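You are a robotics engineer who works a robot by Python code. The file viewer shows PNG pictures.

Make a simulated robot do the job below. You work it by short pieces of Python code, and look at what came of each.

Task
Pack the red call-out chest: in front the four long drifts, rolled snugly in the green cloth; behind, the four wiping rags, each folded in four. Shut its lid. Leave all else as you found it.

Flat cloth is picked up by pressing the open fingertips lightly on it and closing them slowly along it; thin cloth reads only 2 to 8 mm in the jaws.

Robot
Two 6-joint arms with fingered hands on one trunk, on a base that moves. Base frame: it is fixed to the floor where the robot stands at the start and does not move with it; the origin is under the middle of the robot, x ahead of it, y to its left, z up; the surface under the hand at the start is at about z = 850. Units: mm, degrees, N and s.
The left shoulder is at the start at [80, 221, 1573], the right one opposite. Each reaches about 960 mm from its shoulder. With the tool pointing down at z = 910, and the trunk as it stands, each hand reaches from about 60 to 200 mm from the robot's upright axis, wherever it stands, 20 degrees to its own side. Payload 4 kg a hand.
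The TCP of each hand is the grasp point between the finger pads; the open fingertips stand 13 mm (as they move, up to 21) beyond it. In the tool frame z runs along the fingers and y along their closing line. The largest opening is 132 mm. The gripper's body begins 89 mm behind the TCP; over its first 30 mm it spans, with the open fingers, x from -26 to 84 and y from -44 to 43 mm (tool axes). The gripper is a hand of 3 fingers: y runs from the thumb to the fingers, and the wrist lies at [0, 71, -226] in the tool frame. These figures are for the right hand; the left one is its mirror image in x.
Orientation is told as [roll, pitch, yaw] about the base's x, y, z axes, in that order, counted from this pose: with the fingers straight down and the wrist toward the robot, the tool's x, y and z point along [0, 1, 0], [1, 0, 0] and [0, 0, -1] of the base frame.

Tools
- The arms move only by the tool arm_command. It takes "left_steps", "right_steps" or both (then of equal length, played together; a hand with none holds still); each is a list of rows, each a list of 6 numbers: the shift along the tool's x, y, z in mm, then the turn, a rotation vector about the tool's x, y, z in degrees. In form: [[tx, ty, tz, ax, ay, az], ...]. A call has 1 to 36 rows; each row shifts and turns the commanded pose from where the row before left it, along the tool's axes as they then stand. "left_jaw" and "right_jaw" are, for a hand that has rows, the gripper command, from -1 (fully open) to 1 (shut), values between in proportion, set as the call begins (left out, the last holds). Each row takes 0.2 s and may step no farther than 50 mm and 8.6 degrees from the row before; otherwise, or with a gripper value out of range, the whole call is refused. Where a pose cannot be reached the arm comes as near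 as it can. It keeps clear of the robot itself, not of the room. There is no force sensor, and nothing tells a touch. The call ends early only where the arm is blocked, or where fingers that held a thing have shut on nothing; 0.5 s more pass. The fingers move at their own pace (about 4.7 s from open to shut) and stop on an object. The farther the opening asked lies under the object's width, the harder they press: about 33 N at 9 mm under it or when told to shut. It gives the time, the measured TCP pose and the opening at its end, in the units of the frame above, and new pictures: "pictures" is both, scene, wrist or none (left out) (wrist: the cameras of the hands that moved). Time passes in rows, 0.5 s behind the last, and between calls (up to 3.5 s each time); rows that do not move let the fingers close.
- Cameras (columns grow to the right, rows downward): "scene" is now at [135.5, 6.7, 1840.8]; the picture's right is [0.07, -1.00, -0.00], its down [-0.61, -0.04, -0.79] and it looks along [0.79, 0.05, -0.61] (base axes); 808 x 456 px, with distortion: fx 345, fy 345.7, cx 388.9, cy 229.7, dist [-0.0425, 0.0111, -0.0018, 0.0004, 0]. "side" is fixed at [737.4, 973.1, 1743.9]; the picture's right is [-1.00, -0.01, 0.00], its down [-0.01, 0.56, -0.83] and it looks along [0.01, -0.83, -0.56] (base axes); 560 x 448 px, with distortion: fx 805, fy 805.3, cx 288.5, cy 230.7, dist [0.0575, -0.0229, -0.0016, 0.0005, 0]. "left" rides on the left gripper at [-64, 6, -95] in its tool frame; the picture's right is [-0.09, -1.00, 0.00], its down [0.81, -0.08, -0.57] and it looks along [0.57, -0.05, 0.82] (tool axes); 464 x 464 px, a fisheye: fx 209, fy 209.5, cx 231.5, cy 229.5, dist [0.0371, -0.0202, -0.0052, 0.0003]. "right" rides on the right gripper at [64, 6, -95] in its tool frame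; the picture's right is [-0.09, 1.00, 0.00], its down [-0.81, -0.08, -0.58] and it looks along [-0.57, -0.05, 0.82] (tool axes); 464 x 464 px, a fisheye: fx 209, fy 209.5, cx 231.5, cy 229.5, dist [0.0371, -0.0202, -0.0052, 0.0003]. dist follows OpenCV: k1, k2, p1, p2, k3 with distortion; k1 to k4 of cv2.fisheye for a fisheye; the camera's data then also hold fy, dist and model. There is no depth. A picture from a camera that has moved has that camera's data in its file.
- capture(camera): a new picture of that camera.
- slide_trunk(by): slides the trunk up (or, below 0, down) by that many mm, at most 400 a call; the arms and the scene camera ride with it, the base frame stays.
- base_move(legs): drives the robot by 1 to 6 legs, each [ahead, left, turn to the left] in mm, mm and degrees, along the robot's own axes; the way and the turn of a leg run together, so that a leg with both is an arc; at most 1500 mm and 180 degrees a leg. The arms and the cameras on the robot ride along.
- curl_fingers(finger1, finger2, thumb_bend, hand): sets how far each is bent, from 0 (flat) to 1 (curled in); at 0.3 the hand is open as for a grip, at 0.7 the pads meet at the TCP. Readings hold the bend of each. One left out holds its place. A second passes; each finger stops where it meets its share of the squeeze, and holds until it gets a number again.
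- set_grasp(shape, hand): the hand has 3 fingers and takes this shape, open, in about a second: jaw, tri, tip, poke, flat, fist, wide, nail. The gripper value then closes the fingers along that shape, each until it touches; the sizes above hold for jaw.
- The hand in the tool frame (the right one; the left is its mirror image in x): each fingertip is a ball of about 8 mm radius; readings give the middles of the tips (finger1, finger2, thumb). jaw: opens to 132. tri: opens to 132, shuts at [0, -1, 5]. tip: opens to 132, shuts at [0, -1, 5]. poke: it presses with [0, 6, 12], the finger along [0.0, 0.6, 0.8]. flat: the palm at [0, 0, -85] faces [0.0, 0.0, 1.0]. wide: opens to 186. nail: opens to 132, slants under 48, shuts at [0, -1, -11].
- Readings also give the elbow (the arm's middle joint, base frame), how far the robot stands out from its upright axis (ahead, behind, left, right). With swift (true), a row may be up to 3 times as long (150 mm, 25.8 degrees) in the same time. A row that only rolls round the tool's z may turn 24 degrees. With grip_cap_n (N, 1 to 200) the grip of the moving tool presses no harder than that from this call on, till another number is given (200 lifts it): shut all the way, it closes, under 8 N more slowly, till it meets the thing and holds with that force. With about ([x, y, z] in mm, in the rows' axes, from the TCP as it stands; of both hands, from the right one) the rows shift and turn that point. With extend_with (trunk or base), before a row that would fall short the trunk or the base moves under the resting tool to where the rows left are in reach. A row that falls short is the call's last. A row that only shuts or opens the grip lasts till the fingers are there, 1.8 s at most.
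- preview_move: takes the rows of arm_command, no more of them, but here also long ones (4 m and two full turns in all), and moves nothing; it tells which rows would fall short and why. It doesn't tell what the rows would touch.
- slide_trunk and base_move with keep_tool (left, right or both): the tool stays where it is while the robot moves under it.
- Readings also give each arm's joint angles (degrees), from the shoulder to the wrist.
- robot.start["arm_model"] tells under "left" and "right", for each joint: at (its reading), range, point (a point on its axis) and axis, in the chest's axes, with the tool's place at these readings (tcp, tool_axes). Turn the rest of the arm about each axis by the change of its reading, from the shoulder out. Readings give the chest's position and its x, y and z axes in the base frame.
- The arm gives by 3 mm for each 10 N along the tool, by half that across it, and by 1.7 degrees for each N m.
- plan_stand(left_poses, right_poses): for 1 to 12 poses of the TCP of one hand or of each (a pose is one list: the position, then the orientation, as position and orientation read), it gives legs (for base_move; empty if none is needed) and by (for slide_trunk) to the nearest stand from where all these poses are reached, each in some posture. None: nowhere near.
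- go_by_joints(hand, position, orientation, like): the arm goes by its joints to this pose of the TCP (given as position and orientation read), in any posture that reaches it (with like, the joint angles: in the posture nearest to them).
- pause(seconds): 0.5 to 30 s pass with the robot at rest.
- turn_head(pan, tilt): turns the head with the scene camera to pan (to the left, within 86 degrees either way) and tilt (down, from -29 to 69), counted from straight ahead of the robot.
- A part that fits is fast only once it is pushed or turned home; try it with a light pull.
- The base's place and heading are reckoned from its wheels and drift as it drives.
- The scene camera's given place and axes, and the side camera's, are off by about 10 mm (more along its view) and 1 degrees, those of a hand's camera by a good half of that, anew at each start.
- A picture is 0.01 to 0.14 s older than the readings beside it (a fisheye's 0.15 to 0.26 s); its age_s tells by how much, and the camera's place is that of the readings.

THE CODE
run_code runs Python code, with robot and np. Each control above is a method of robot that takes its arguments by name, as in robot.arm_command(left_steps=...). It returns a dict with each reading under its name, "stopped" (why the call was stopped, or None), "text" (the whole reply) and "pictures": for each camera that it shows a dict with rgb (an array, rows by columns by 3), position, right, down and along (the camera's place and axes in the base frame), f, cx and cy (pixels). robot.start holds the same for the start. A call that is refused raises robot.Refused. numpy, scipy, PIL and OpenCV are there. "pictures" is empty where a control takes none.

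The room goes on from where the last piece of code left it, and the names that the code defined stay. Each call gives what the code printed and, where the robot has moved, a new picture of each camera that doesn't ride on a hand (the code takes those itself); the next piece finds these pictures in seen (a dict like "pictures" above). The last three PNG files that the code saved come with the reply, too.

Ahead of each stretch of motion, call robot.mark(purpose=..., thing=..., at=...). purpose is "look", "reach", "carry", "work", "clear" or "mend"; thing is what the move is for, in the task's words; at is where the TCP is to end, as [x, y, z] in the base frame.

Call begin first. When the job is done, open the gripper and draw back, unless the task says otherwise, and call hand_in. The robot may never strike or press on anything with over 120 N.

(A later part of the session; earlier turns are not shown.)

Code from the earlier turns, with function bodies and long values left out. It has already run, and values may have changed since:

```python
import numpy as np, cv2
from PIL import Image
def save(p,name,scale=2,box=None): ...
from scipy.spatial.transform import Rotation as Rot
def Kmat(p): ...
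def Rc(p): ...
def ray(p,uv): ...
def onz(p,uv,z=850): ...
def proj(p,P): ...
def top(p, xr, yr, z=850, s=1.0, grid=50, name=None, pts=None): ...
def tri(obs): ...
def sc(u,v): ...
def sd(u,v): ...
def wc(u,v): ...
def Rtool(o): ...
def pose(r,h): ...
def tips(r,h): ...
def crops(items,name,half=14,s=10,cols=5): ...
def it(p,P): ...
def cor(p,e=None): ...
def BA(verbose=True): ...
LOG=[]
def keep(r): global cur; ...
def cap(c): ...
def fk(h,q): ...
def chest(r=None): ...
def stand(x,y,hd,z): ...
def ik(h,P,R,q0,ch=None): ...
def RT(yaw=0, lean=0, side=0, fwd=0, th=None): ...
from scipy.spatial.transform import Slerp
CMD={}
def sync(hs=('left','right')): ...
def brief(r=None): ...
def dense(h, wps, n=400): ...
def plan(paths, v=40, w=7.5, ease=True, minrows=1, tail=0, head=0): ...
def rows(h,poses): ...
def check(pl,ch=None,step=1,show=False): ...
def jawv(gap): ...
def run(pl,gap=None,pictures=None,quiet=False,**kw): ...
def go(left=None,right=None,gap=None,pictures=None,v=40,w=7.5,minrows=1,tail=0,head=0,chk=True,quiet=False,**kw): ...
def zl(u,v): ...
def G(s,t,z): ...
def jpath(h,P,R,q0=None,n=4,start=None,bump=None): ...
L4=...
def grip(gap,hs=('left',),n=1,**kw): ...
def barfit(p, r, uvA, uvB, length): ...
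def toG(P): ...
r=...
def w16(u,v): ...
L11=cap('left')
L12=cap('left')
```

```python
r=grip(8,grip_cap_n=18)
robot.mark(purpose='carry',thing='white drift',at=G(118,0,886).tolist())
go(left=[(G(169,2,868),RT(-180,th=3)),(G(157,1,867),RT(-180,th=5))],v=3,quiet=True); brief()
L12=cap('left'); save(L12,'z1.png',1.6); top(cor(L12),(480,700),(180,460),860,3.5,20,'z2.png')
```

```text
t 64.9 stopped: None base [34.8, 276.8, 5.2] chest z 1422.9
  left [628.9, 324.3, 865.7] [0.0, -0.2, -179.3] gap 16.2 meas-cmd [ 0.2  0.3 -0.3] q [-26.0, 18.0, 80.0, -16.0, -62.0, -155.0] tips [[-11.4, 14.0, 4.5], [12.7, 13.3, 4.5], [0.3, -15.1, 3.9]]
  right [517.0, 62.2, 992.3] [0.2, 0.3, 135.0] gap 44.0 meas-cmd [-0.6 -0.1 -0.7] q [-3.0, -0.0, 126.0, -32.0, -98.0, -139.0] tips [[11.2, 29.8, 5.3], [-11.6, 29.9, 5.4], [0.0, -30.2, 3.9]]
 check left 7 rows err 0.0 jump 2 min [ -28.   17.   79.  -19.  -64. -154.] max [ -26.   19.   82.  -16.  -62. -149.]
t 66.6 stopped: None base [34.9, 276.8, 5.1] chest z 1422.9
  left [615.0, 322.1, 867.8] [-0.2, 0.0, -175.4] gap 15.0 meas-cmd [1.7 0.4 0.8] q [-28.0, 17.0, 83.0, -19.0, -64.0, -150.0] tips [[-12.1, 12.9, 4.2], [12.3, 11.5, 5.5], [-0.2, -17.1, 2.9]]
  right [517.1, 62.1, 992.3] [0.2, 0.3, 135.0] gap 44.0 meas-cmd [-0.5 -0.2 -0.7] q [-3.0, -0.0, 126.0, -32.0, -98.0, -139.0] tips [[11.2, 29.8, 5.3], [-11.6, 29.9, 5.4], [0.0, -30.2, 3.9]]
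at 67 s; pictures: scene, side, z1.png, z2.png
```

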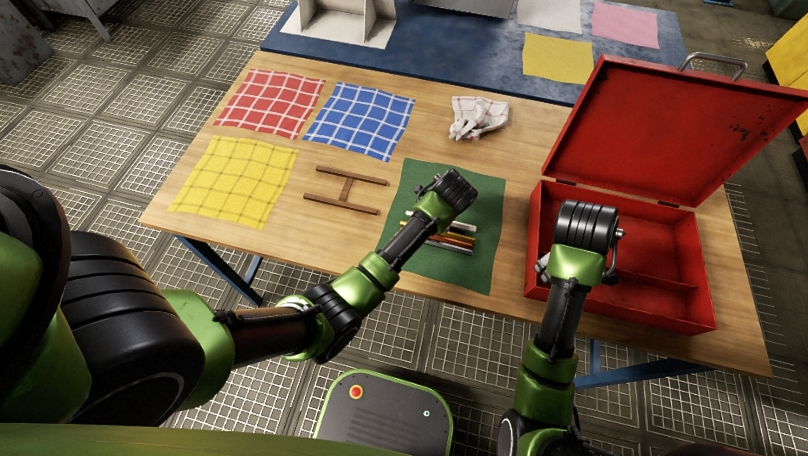

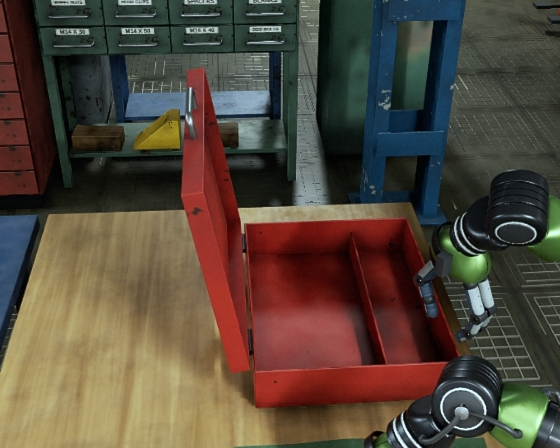

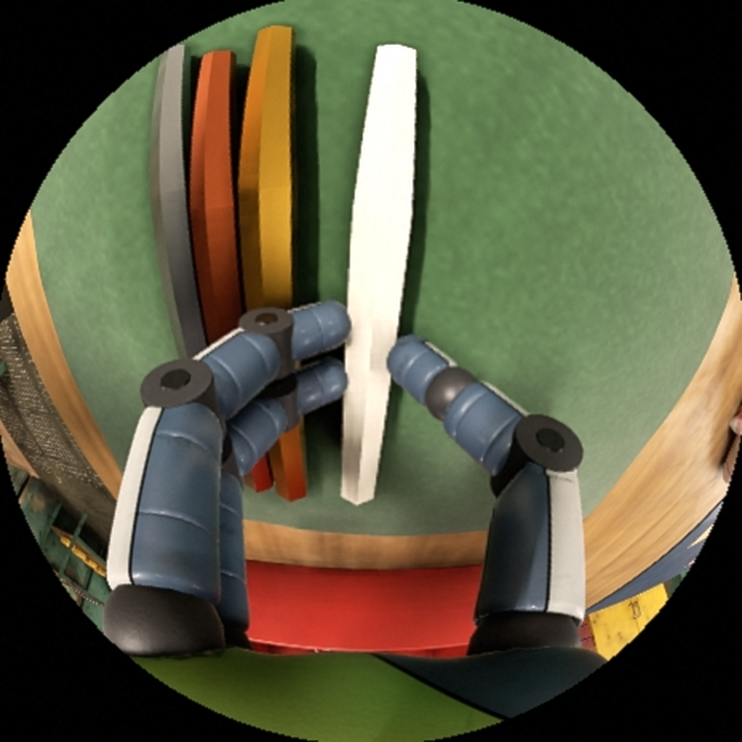

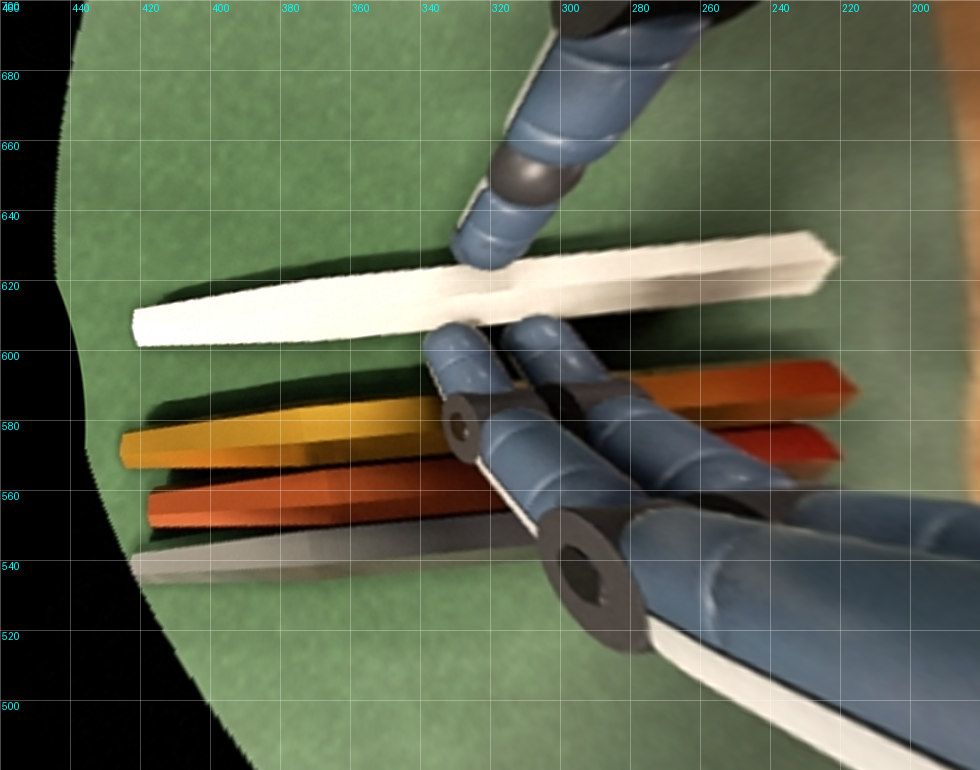

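```python
go(left=[(G(160,1,876),None),(G(145,0,889),None),(G(114,0,887),RT(-180,th=5))],v=10,quiet=True); brief()
L12=cap('left'); save(L12,'z1.png',1.6); top(cor(L12),(480,700),(180,460),860,3.5,20,'z2.png')
```

```text
check left 8 rows err 0.0 jump 2 min [ -30.   12.   82.  -20.  -70. -150.] max [ -28.   18.   93.  -19.  -64. -149.]
STOPPED stopped in row 7 (left hand): the held thing left the tool; the commanded pose is now the measured one
t 68.3 stopped: stopped in row 7 (left hand): the held thing left the tool; the commanded pose is now the measured one base [34.8, 276.8, 5.2] chest z 1422.9
  left [584.0, 318.6, 888.7] [-0.2, 0.1, -175.4] gap 7.8 meas-cmd [0. 0. 0.] q [-30.0, 13.0, 92.0, -20.0, -69.0, -150.0] tips [[-12.6, 12.4, 5.0], [12.3, 11.5, 5.5], [0.4, -13.3, 4.2]]
  right [516.8, 62.2, 992.5] [0.2, 0.3, 135.0] gap 44.0 meas-cmd [-0.8 -0.1 -0.5] q [-3.0, -0.0, 126.0, -32.0, -98.0, -139.0] tips [[11.2, 29.8, 5.3], [-11.6, 29.9, 5.4], [0.0, -30.2, 3.9]]
at 68 s; pictures: scene, side, z1.png, z2.png
```

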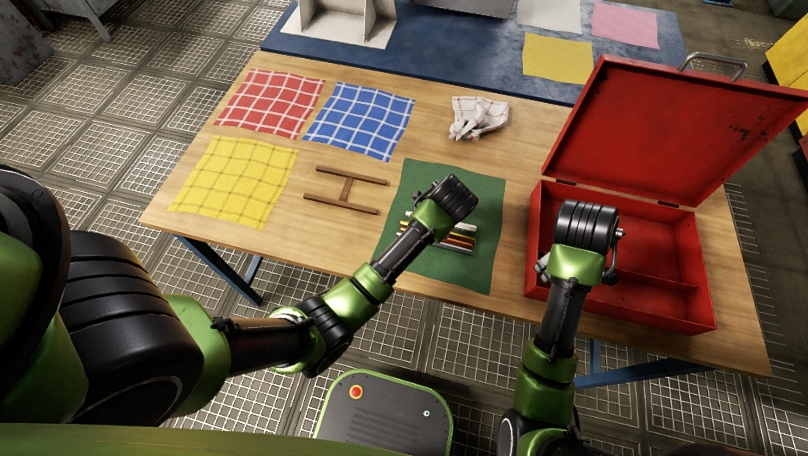

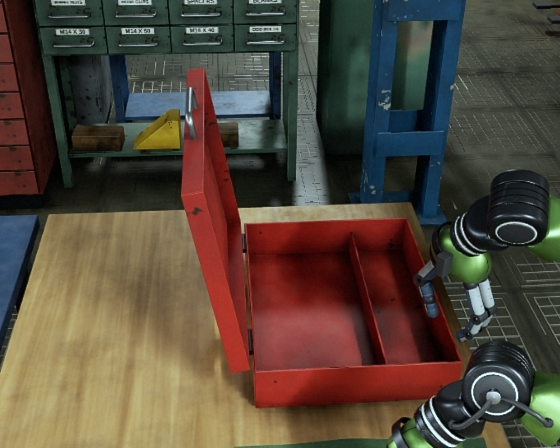

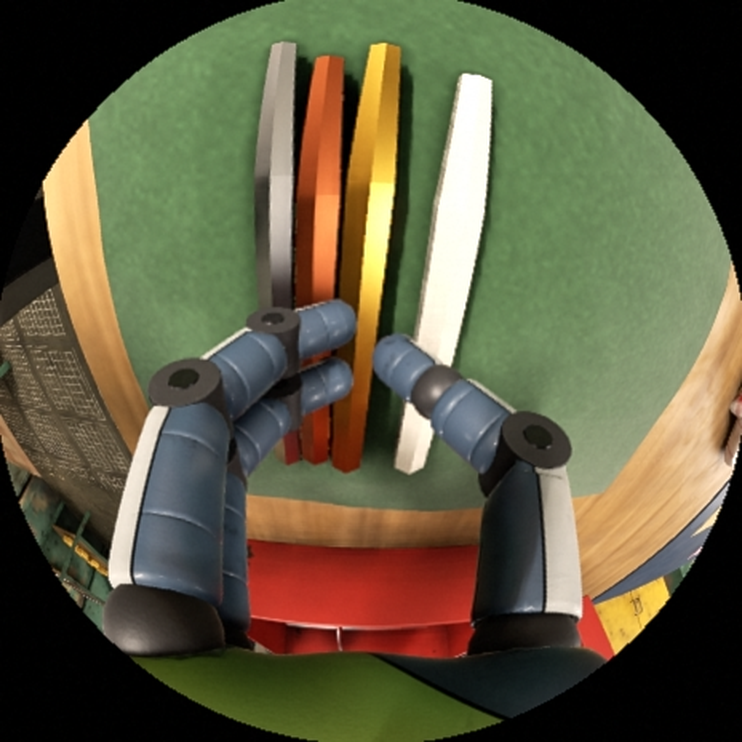

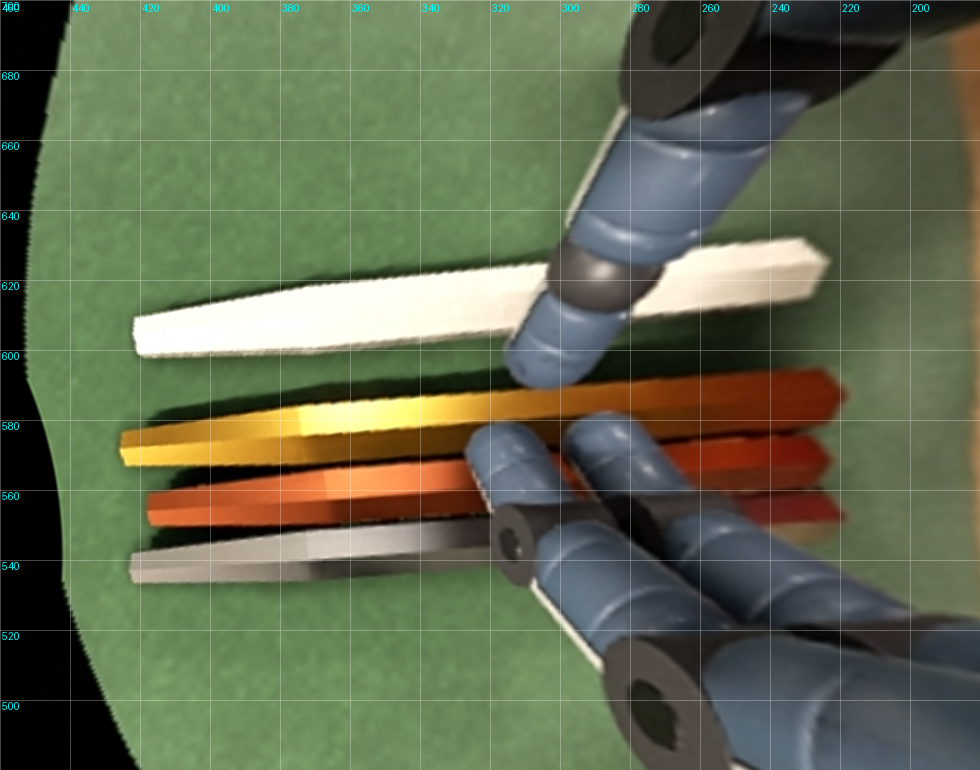

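```python
robot.mark(purpose='reach',thing='green cloth, near edge',at=G(24,82,864).tolist())
RL=RT(-180,th=5); RR=RT(180,th=5)
go(left=[(G(100,20,900),RL),(G(45,70,895),RL),(G(24,82,872),RL)],right=[((505,130,985),RT(150,th=5)),(G(26,-95,925),RT(175,th=5)),(G(24,-82,872),RR)],gap=28,v=35,quiet=True)
brief()
go(left=[(G(24,82,863),None)],right=[(G(24,-82,863),None)],v=4,quiet=True); brief()
L12=cap('left'); R12=cap('right')
def pair(name,a=None,b=None,s=1.7):
    a=cap('left') if a is None else a; b=cap('right') if b is None else b
    im=Image.fromarray(np.hstack([a['rgb'],b['rgb']])); im.resize((int(im.width*s),int(im.height*s)),Image.LANCZOS).save(name); return a,b
pair('z1.png',L12,R12);
```

```text
check left 9 rows err 0.0 jump 4 min [ -29.   -7.   92.  -19.  -73. -154.] max [ -26.   13.  112.  -17.  -69. -150.]
 check right 9 rows err 0.0 jump 6 min [ -24.   -8.  112.  -31.  -97. -155.] max [  -5.    0.  127.  -16.  -68. -140.]
t 71.5 stopped: None base [34.8, 276.8, 5.2] chest z 1422.9
  left [473.6, 391.2, 872.1] [-0.1, 0.1, -174.9] gap 27.9 meas-cmd [-0.2  0.4  0.1] q [-26.0, -7.0, 112.0, -18.0, -69.0, -153.0] tips [[-12.0, 22.2, 5.4], [11.8, 21.9, 5.2], [0.1, -23.5, 3.7]]
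  right [488.6, 228.8, 871.2] [0.2, -0.1, -175.3] gap 28.8 meas-cmd [ 0.5  1.4 -0.8] q [-24.0, -8.0, 113.0, -17.0, -68.0, -154.0] tips [[11.6, 21.1, 4.7], [-11.2, 20.9, 4.1], [-0.5, -22.4, 4.3]]
 check left 4 rows err 0.0 jump 1 min [ -26.   -7.  110.  -18.  -69. -153.] max [ -26.   -7.  111.  -17.  -67. -153.]
 check right 4 rows err 0.0 jump 1 min [ -23.   -8.  111.  -16.  -68. -155.] max [ -23.   -8.  112.  -16.  -67. -155.]
t 72.6 stopped: None base [34.8, 276.8, 5.1] chest z 1423.1
  left [473.4, 390.9, 864.8] [-0.1, 0.1, -174.9] gap 28.1 meas-cmd [-0.4  0.1  1.8] q [-26.0, -7.0, 111.0, -18.0, -68.0, -152.0] tips [[-12.6, 21.0, 5.2], [11.8, 21.9, 5.2], [0.1, -23.5, 3.7]]
  right [488.5, 228.7, 864.6] [0.2, 0.0, -175.3] gap 28.8 meas-cmd [0.4 1.3 1.6] q [-24.0, -8.0, 112.0, -17.0, -67.0, -154.0] tips [[11.6, 21.1, 4.7], [-11.2, 20.9, 4.1], [-0.5, -22.4, 4.3]]
at 73 s; pictures: scene, side, z1.png
```

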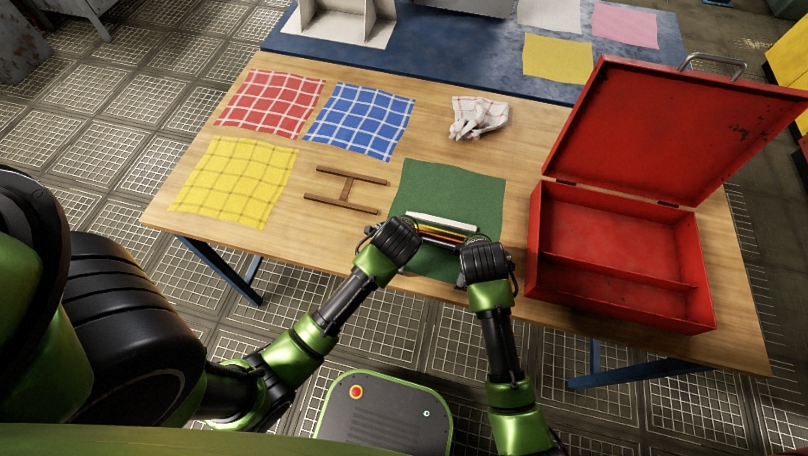

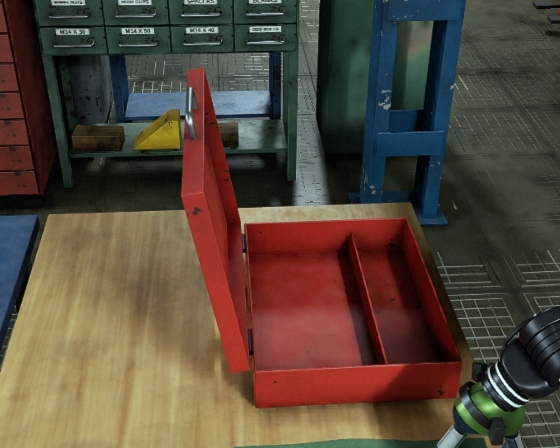

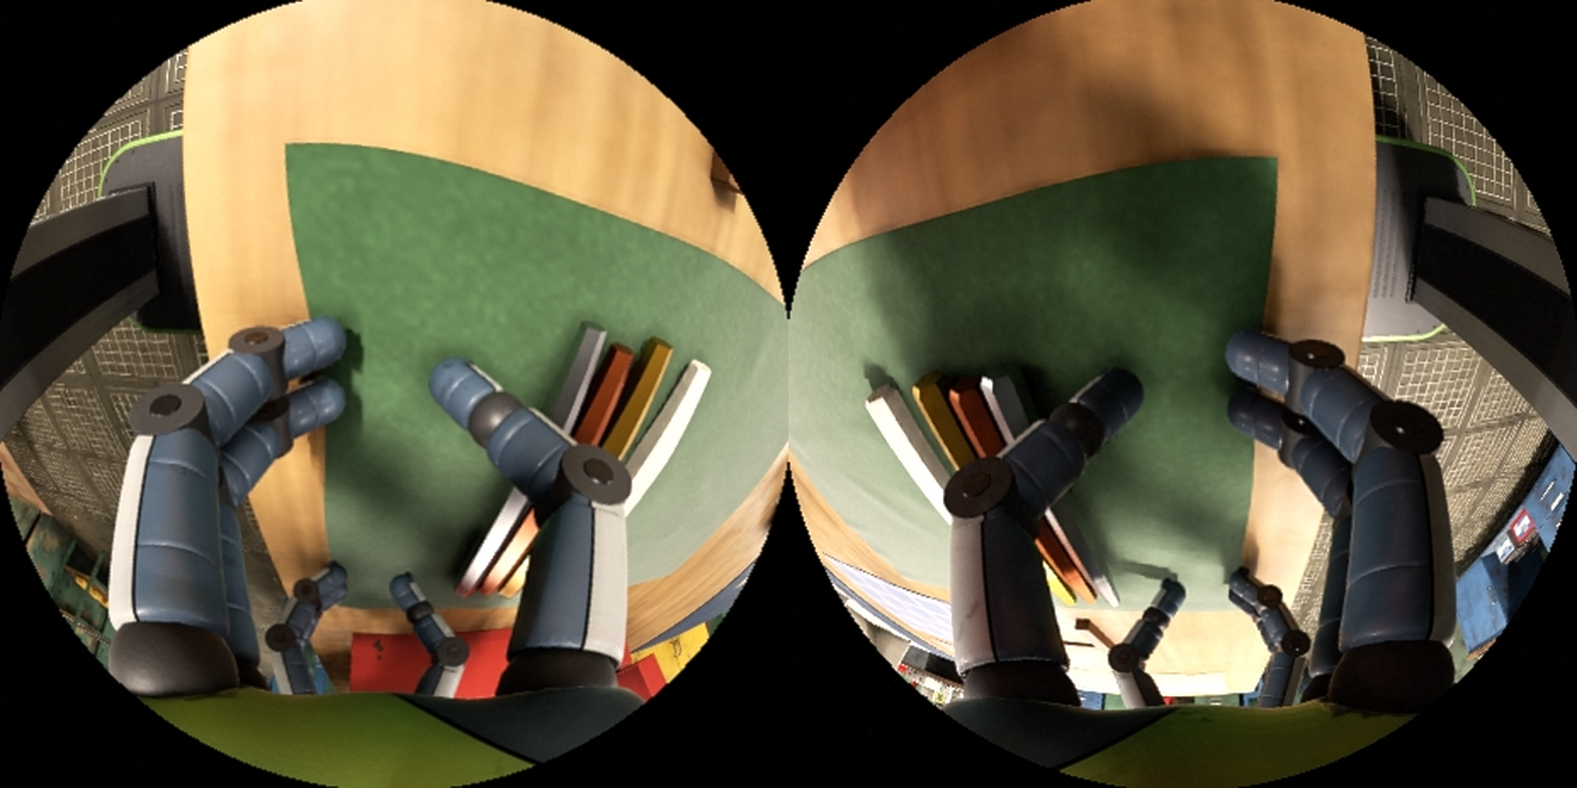

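```python
robot.mark(purpose='work',thing='green cloth, near edge',at=G(43,82,862).tolist())
def lin(h,P,n,R=None):
    P0,Ra=CMD[h]; Rs=Slerp([0,1],Rot.from_matrix([Ra,Ra if R is None else R]))
    return [(P0+(np.array(P,float)-P0)*k/n,Rs(k/n).as_matrix()) for k in range(1,n+1)]
pl={'left':lin('left',G(43,82,862),7),'right':lin('right',G(43,-82,862),7)}
for h in pl: pl[h]+=[pl[h][-1]]
run(pl,gap=0,grip_cap_n=200)
pair('z1.png');
```

```text
t 74.9 stopped: None base [34.8, 276.8, 5.1] chest z 1422.9
  left [492.7, 391.5, 864.6] [0.1, 0.2, -175.0] gap 0.0 meas-cmd [ 0.  -0.9  2.6] q [-25.0, -5.0, 108.0, -17.0, -67.0, -154.0] tips [[-12.3, 5.4, 5.3], [11.3, 3.7, 3.8], [-0.6, -2.8, 2.3]]
  right [507.6, 230.9, 864.9] [0.1, 0.1, -175.2] gap 0.0 meas-cmd [0.6 1.8 2.9] q [-23.0, -5.0, 109.0, -16.0, -67.0, -156.0] tips [[12.4, 4.0, 5.1], [-12.2, 3.7, 4.8], [0.0, -4.0, 3.9]]
at 75 s; pictures: scene, side, z1.png
```

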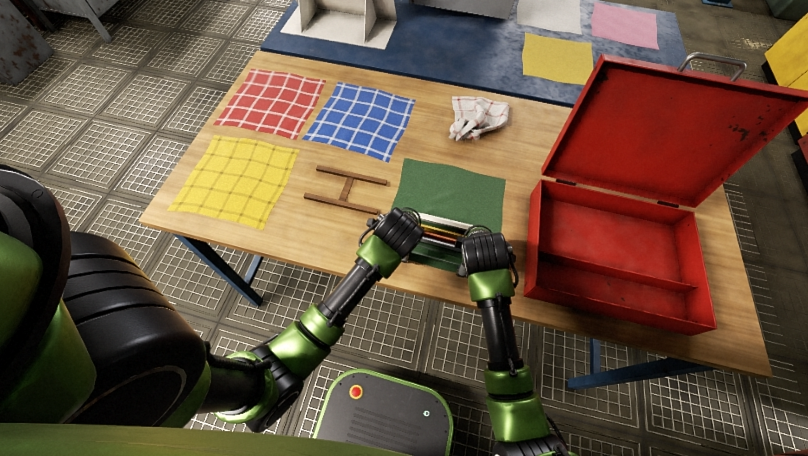

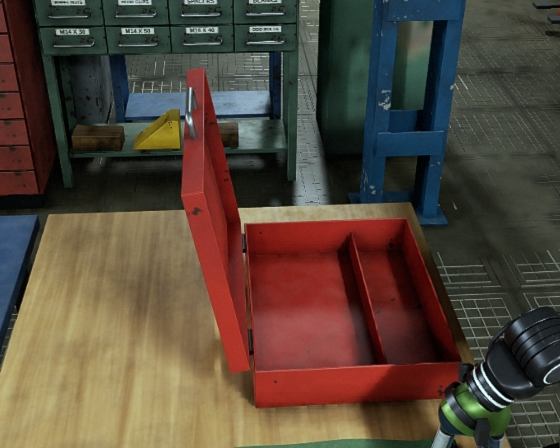

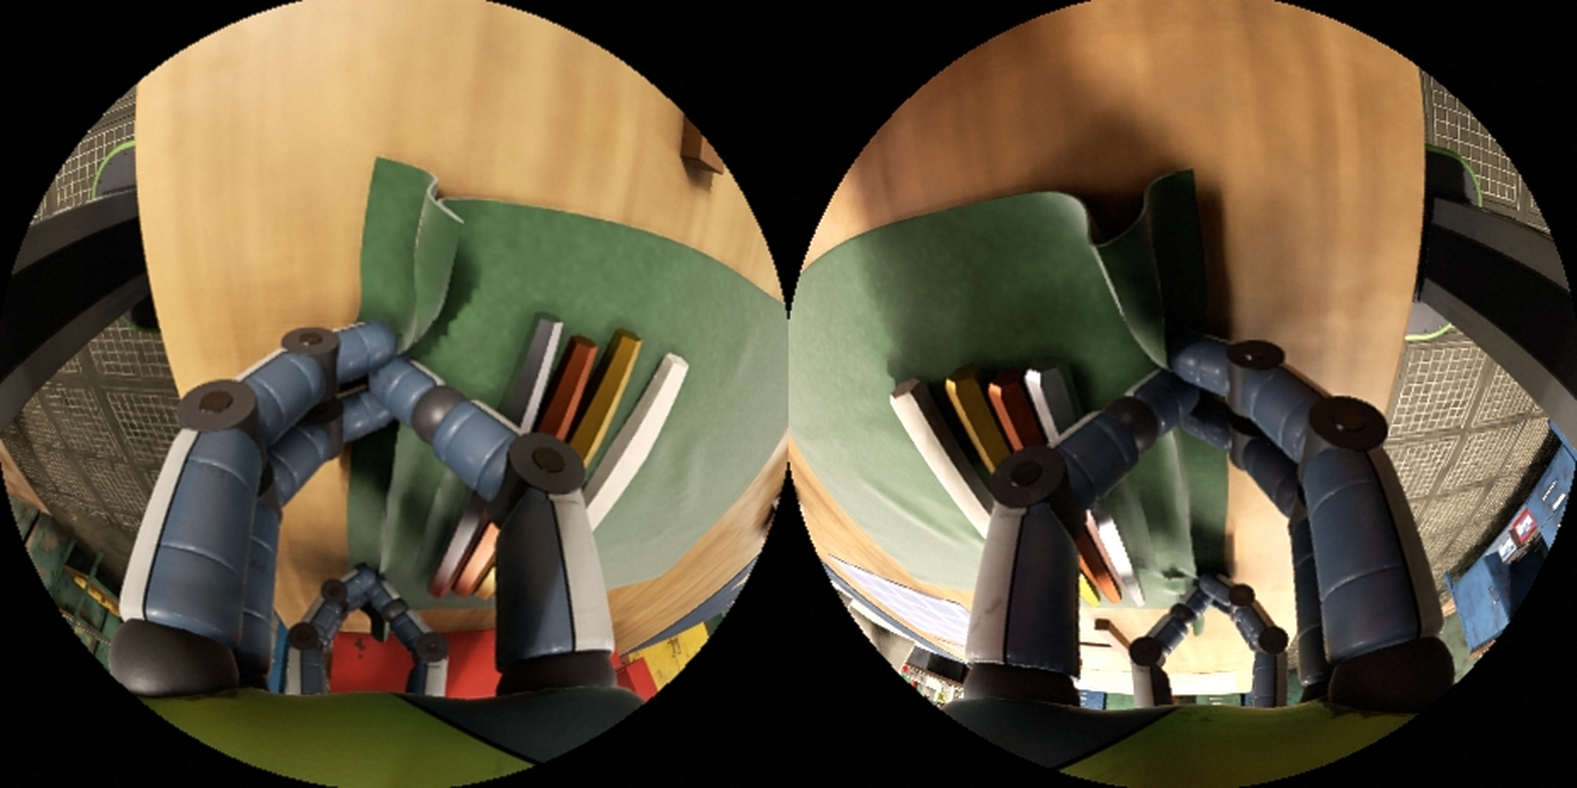

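```python
def both(wps,t=82,**kw):
    # wps: (s,z,lean)
    return go(left=[(G(s,t,z),RT(-180,l,th=5)) for s,z,l in wps],right=[(G(s,-t,z),RT(180,l,th=5)) for s,z,l in wps],**kw)
both([(48,877,0),(65,893,-3),(92,903,-8)],v=12)
pair('z1.png');
```

```text
check left 7 rows err 0.0 jump 3 min [ -24.   -4.  101.  -17.  -79. -161.] max [ -20.    9.  108.  -11.  -68. -154.]
 check right 7 rows err 0.0 jump 3 min [ -22.   -5.  102.  -15.  -79. -163.] max [ -18.    8.  109.  -10.  -67. -156.]
t 77.0 stopped: None base [34.8, 276.8, 5.2] chest z 1422.9
  left [541.5, 396.3, 903.2] [0.1, -8.2, -175.1] gap 0.0 meas-cmd [-0.  -0.4  0.2] q [-20.0, 8.0, 102.0, -11.0, -80.0, -161.0] tips [[-12.3, 5.4, 5.3], [11.3, 3.7, 3.8], [-0.2, -1.0, 1.9]]
  right [555.8, 235.3, 902.9] [0.0, -8.1, -174.8] gap 0.0 meas-cmd [ 0.   2.  -0.1] q [-18.0, 7.0, 103.0, -10.0, -80.0, -162.0] tips [[12.4, 2.4, 5.6], [-12.3, 3.7, 6.1], [0.0, -4.0, 3.9]]
at 77 s; pictures: scene, side, z1.png
```

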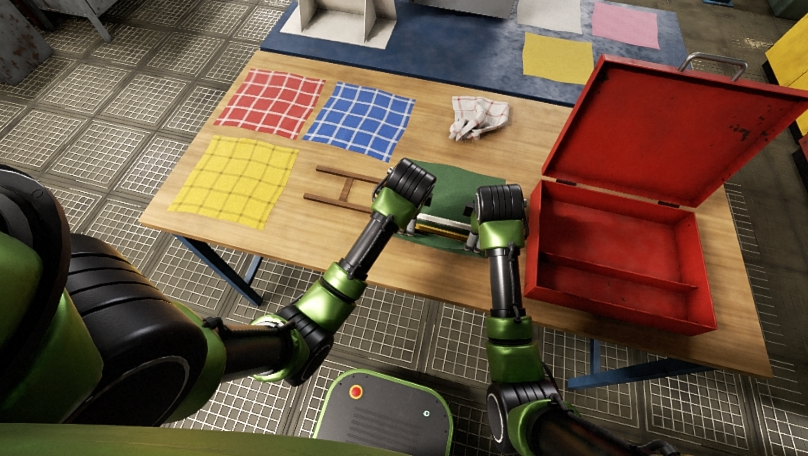

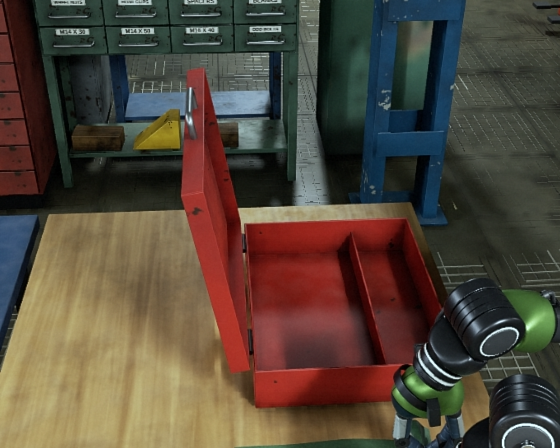

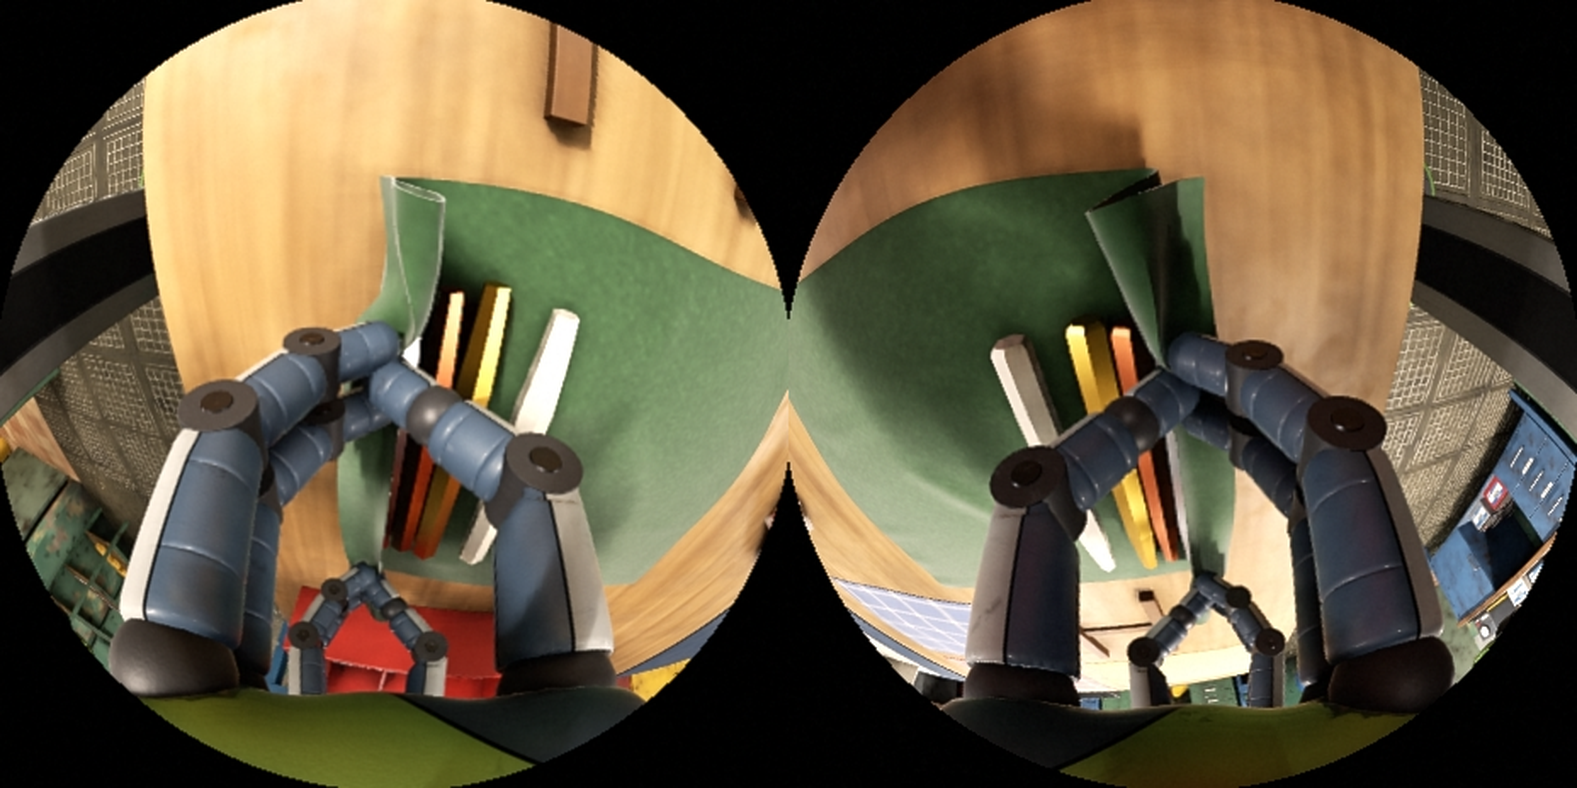

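```python
a,b=pair('z1.png')
def w17(u,v,right=False): return np.array([(u+.5)/1.7-.5-(464 if right else 0),(v+.5)/1.7-.5])
for n,ua,ub,z in(('orange',w17(457,295),w17(424,552),860),('yellow',w17(498,288),w17(440,548),860),('white',w17(566,313),w17(471,560),860.5)):
    print(n,toG(onz(cor(a),[ua,ub],z)).round(1))
for n,ua,z in(('orange',w17(1122,329,1),860),('yellow',w17(1077,330,1),860),('white',w17(1008,342,1),860.5)):
    print(n,toG(onz(cor(b),[ua],z)).round(1))
# finger joints in the tool frame
for p,r,uvs in((L4,LOG[4],[wc(290,399),wc(186,487)]),):
    c=cor(p); P,R=pose(r,'left'); o=R.T@(c['position']-P); d=ray(c,uvs)@R
    print(r['left_position'],[(o+d[i]*(-21-o[0])/d[i,0]).round(1) for i in range(2)])
save(a,'z2.png',5,(180,80,380,340))
```

```text
orange [[110.7  99.9 860. ]
 [125.3 -90.5 860. ]]
yellow [[126.3 105.7 860. ]
 [135.6 -81.4 860. ]]
white [[156.7 101.3 860.5]
 [161.6 -92.5 860.5]]
orange [[111.2 -84.5 860. ]]
yellow [[129.8 -87.4 860. ]]
white [[160.9 -87.9 860.5]]
[635.2, 521.2, 874.4] [array([-21. ,  39.6, -81.2]), array([ -21. ,   48.1, -116.3])]
at 77 s; pictures: z1.png, z2.png
```

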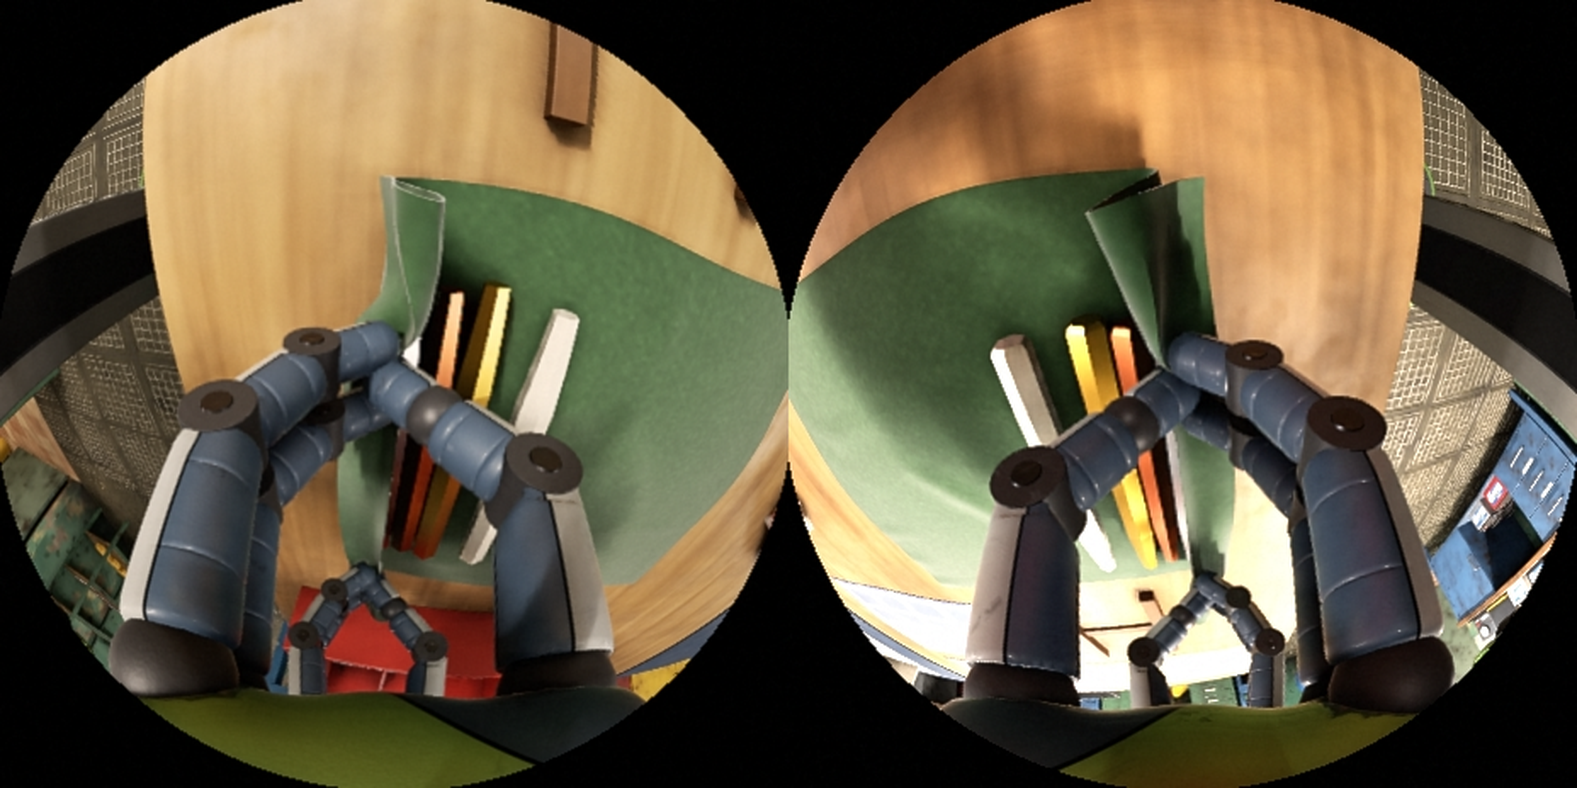

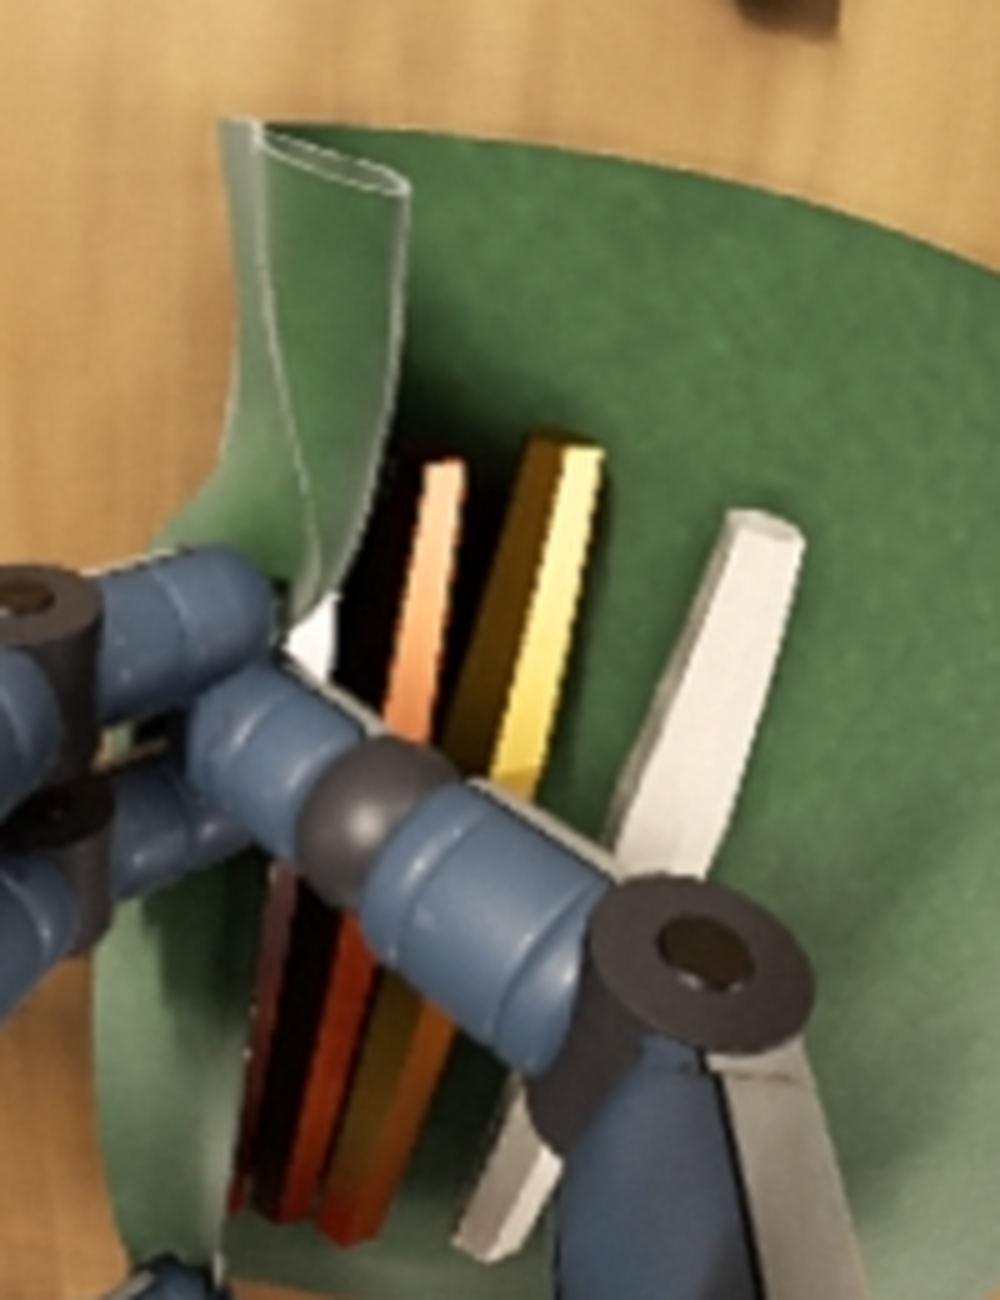

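```python
both([(115,897,-10),(145,889,-14),(168,884,-18),(180,877,-22)],v=9)
a,b=pair('z1.png')
```

```text
check left 12 rows err 0.0 jump 5 min [ -20.    9.   65.  -10.  -79. -165.] max [ -15.   30.  100.   -5.  -78. -161.]
 check right 12 rows err 0.0 jump 5 min [ -18.    8.   66.   -9.  -79. -166.] max [ -13.   29.  101.   -4.  -78. -163.]
t 80.0 stopped: None base [34.8, 276.8, 5.1] chest z 1422.9
  left [628.3, 403.7, 877.6] [0.4, -22.0, -175.2] gap 0.0 meas-cmd [-0.9 -0.7  0.6] q [-15.0, 29.0, 67.0, -4.0, -79.0, -165.0] tips [[-11.6, 4.0, 4.6], [12.5, 1.4, 3.9], [-0.3, 0.4, 0.9]]
  right [643.8, 243.2, 881.2] [-0.1, -22.0, -175.0] gap 0.0 meas-cmd [0.3 2.2 4.2] q [-14.0, 29.0, 68.0, -4.0, -80.0, -166.0] tips [[12.4, 2.4, 5.6], [-12.3, 3.7, 6.1], [-0.2, -4.1, 2.7]]
at 80 s; pictures: scene, side, z1.png
```

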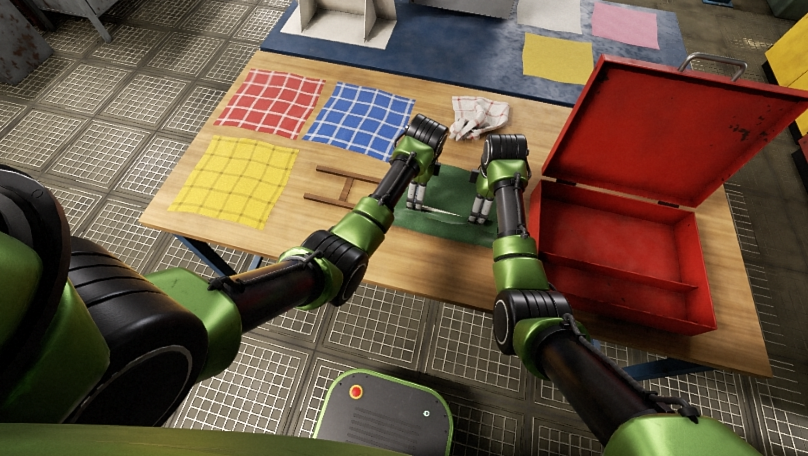

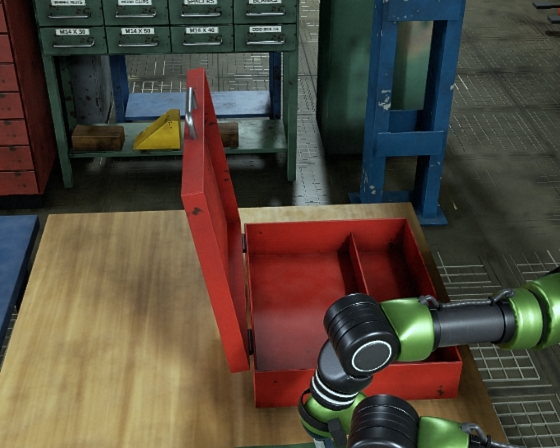

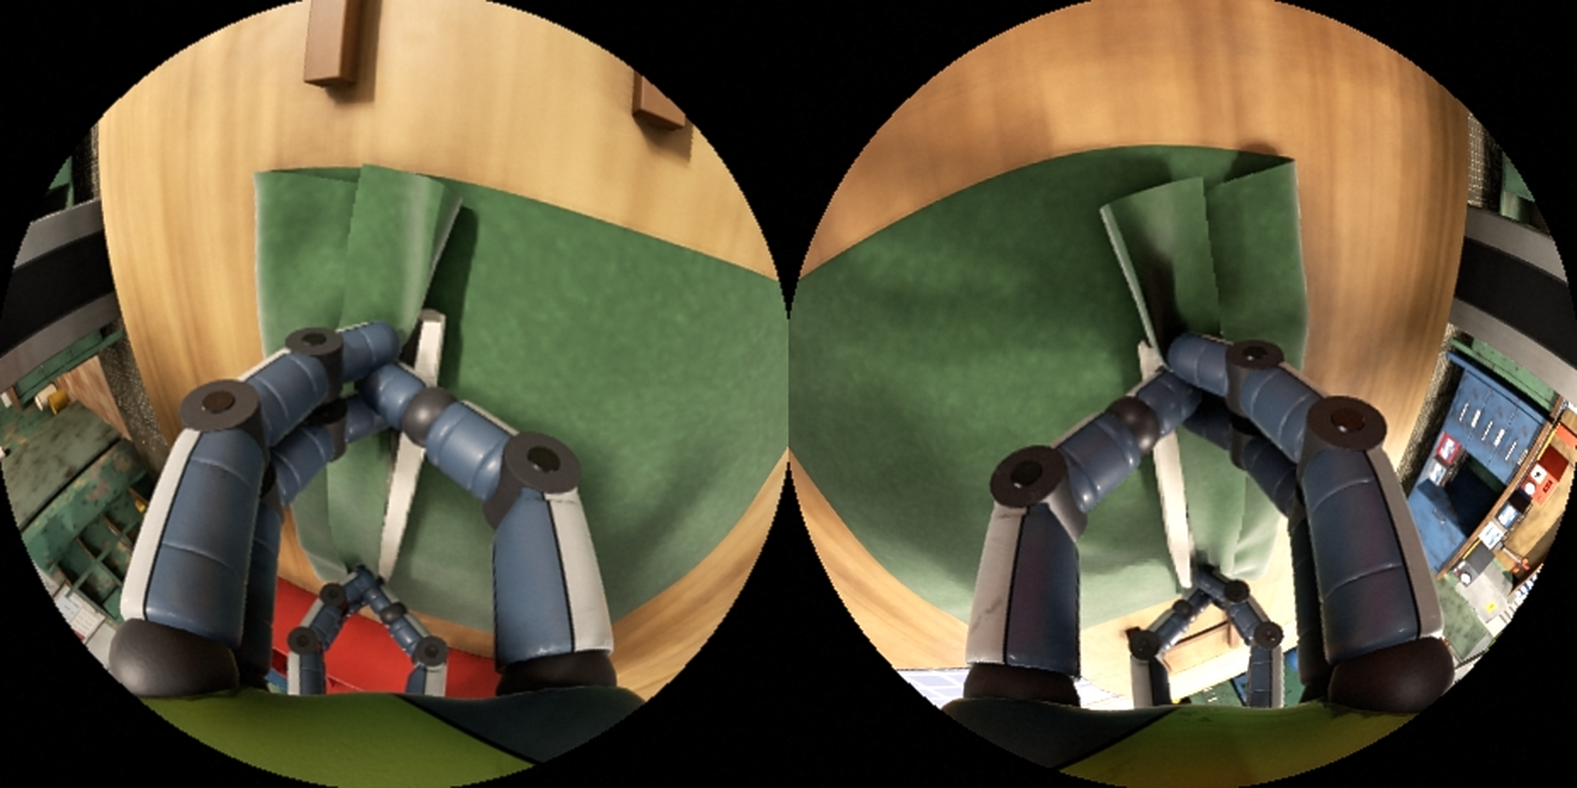

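```python
print('white L',toG(onz(cor(a),[w17(432,315),w17(386,570)],862)).round(1),'white R',toG(onz(cor(b),[w17(1147,345,1),w17(1185,583,1)],862)).round(1))
print('rear L',toG(onz(cor(a),[w17(256,175),w17(262,340)],858)).round(1),'rear R',toG(onz(cor(b),[w17(1294,160,1),w17(1307,340,1)],858)).round(1))
print('hem edge L',toG(onz(cor(a),[w17(364,166),w17(345,320)],866)).round(1),'ridge',toG(onz(cor(a),[w17(462,205)],875)).round(1))
print('hem edge R',toG(onz(cor(b),[w17(1201,178,1),w17(1218,320,1)],866)).round(1),'ridge',toG(onz(cor(b),[w17(1103,208,1)],875)).round(1))
S5=cap('scene'); save(S5,'z2.png',7,(370,130,530,270))
top(cor(a),(520,740),(180,500),862,3.2,20,'z3.png')
```

```text
white L [[185.6 101.5 862. ]
 [183.6 -72.7 862. ]] white R [[185.3 -88.1 862. ]
 [187.8  96.8 862. ]]
rear L [[111.  141.9 858. ]
 [109.1  70.3 858. ]] rear R [[ 120.4 -147.1  858. ]
 [ 110.1  -68.6  858. ]]
hem edge L [[160.4 145.4 866. ]
 [156.4  94.  866. ]] ridge [[192.3 138.3 875. ]]
hem edge R [[ 162.3 -141.5  866. ]
 [ 159.4  -92.7  866. ]] ridge [[ 194.4 -137.1  875. ]]
at 80 s; pictures: z2.png, z3.png
```

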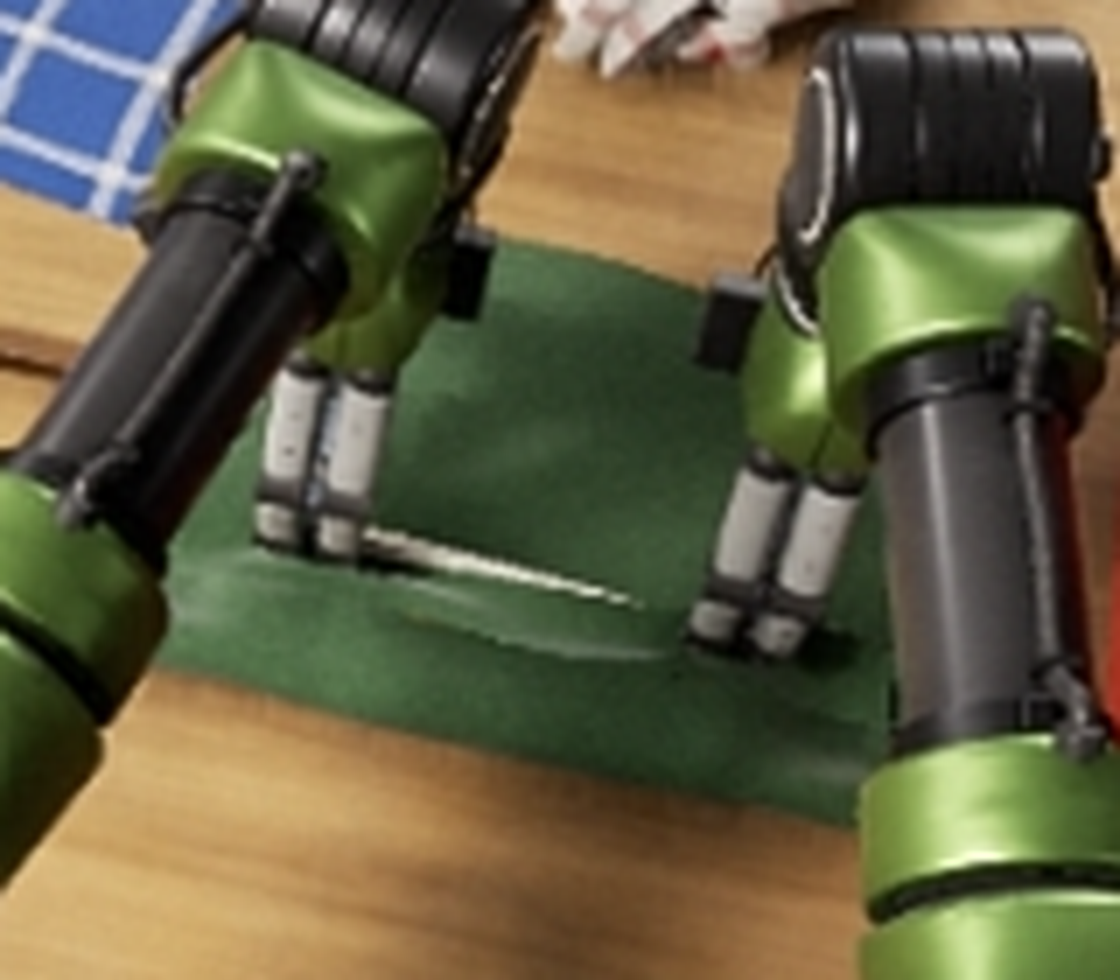

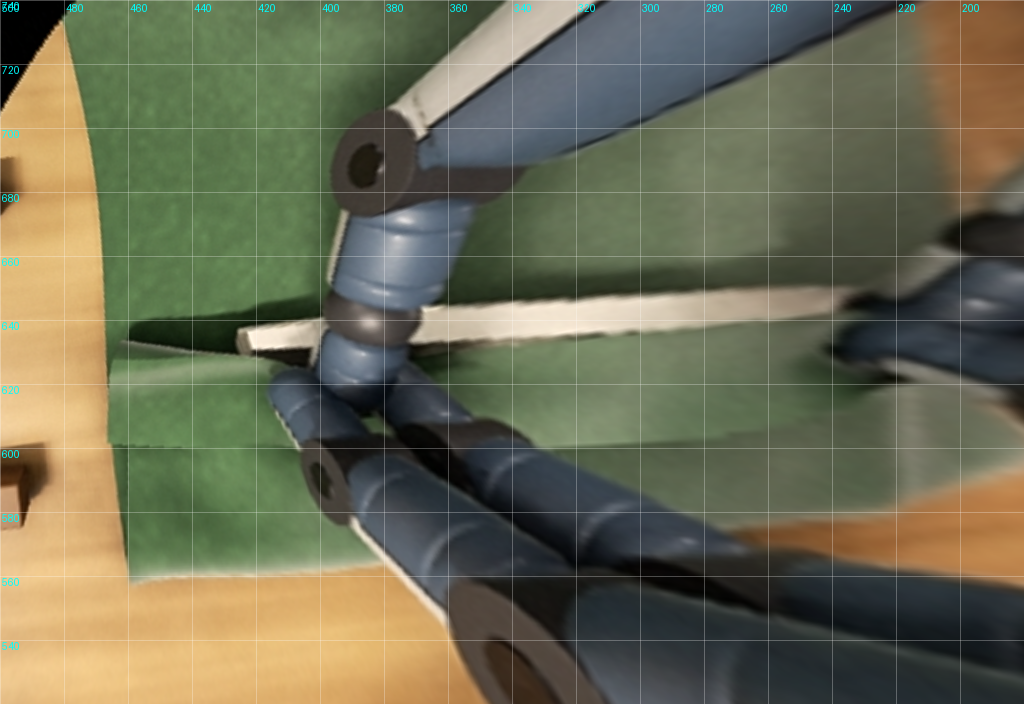

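```python
both([(183,885,-22),(198,885,-22),(210,877,-22),(207,868,-22)],v=6)
a,b=pair('z1.png')
```

```text
check left 9 rows err 0.0 jump 3 min [ -15.   31.   54.   -5.  -79. -165.] max [ -14.   37.   65.   -5.  -72. -165.]
 check right 9 rows err 0.0 jump 3 min [ -13.   30.   55.   -4.  -79. -167.] max [ -13.   36.   66.   -4.  -73. -166.]
t 82.5 stopped: None base [34.9, 276.8, 5.2] chest z 1422.8
  left [657.2, 405.6, 868.9] [0.5, -22.0, -175.2] gap 0.0 meas-cmd [ 1.1 -1.1  0.9] q [-14.0, 35.0, 57.0, -4.0, -74.0, -165.0] tips [[-11.6, 4.0, 4.6], [12.5, 1.4, 3.9], [-0.3, 0.4, 0.9]]
  right [672.8, 246.4, 870.4] [-0.2, -22.0, -175.1] gap 0.0 meas-cmd [2.4 3.  2.4] q [-13.0, 34.0, 58.0, -4.0, -74.0, -166.0] tips [[12.4, 2.4, 5.6], [-12.3, 3.7, 6.1], [-0.7, -4.5, 4.0]]
at 83 s; pictures: scene, side, z1.png
```

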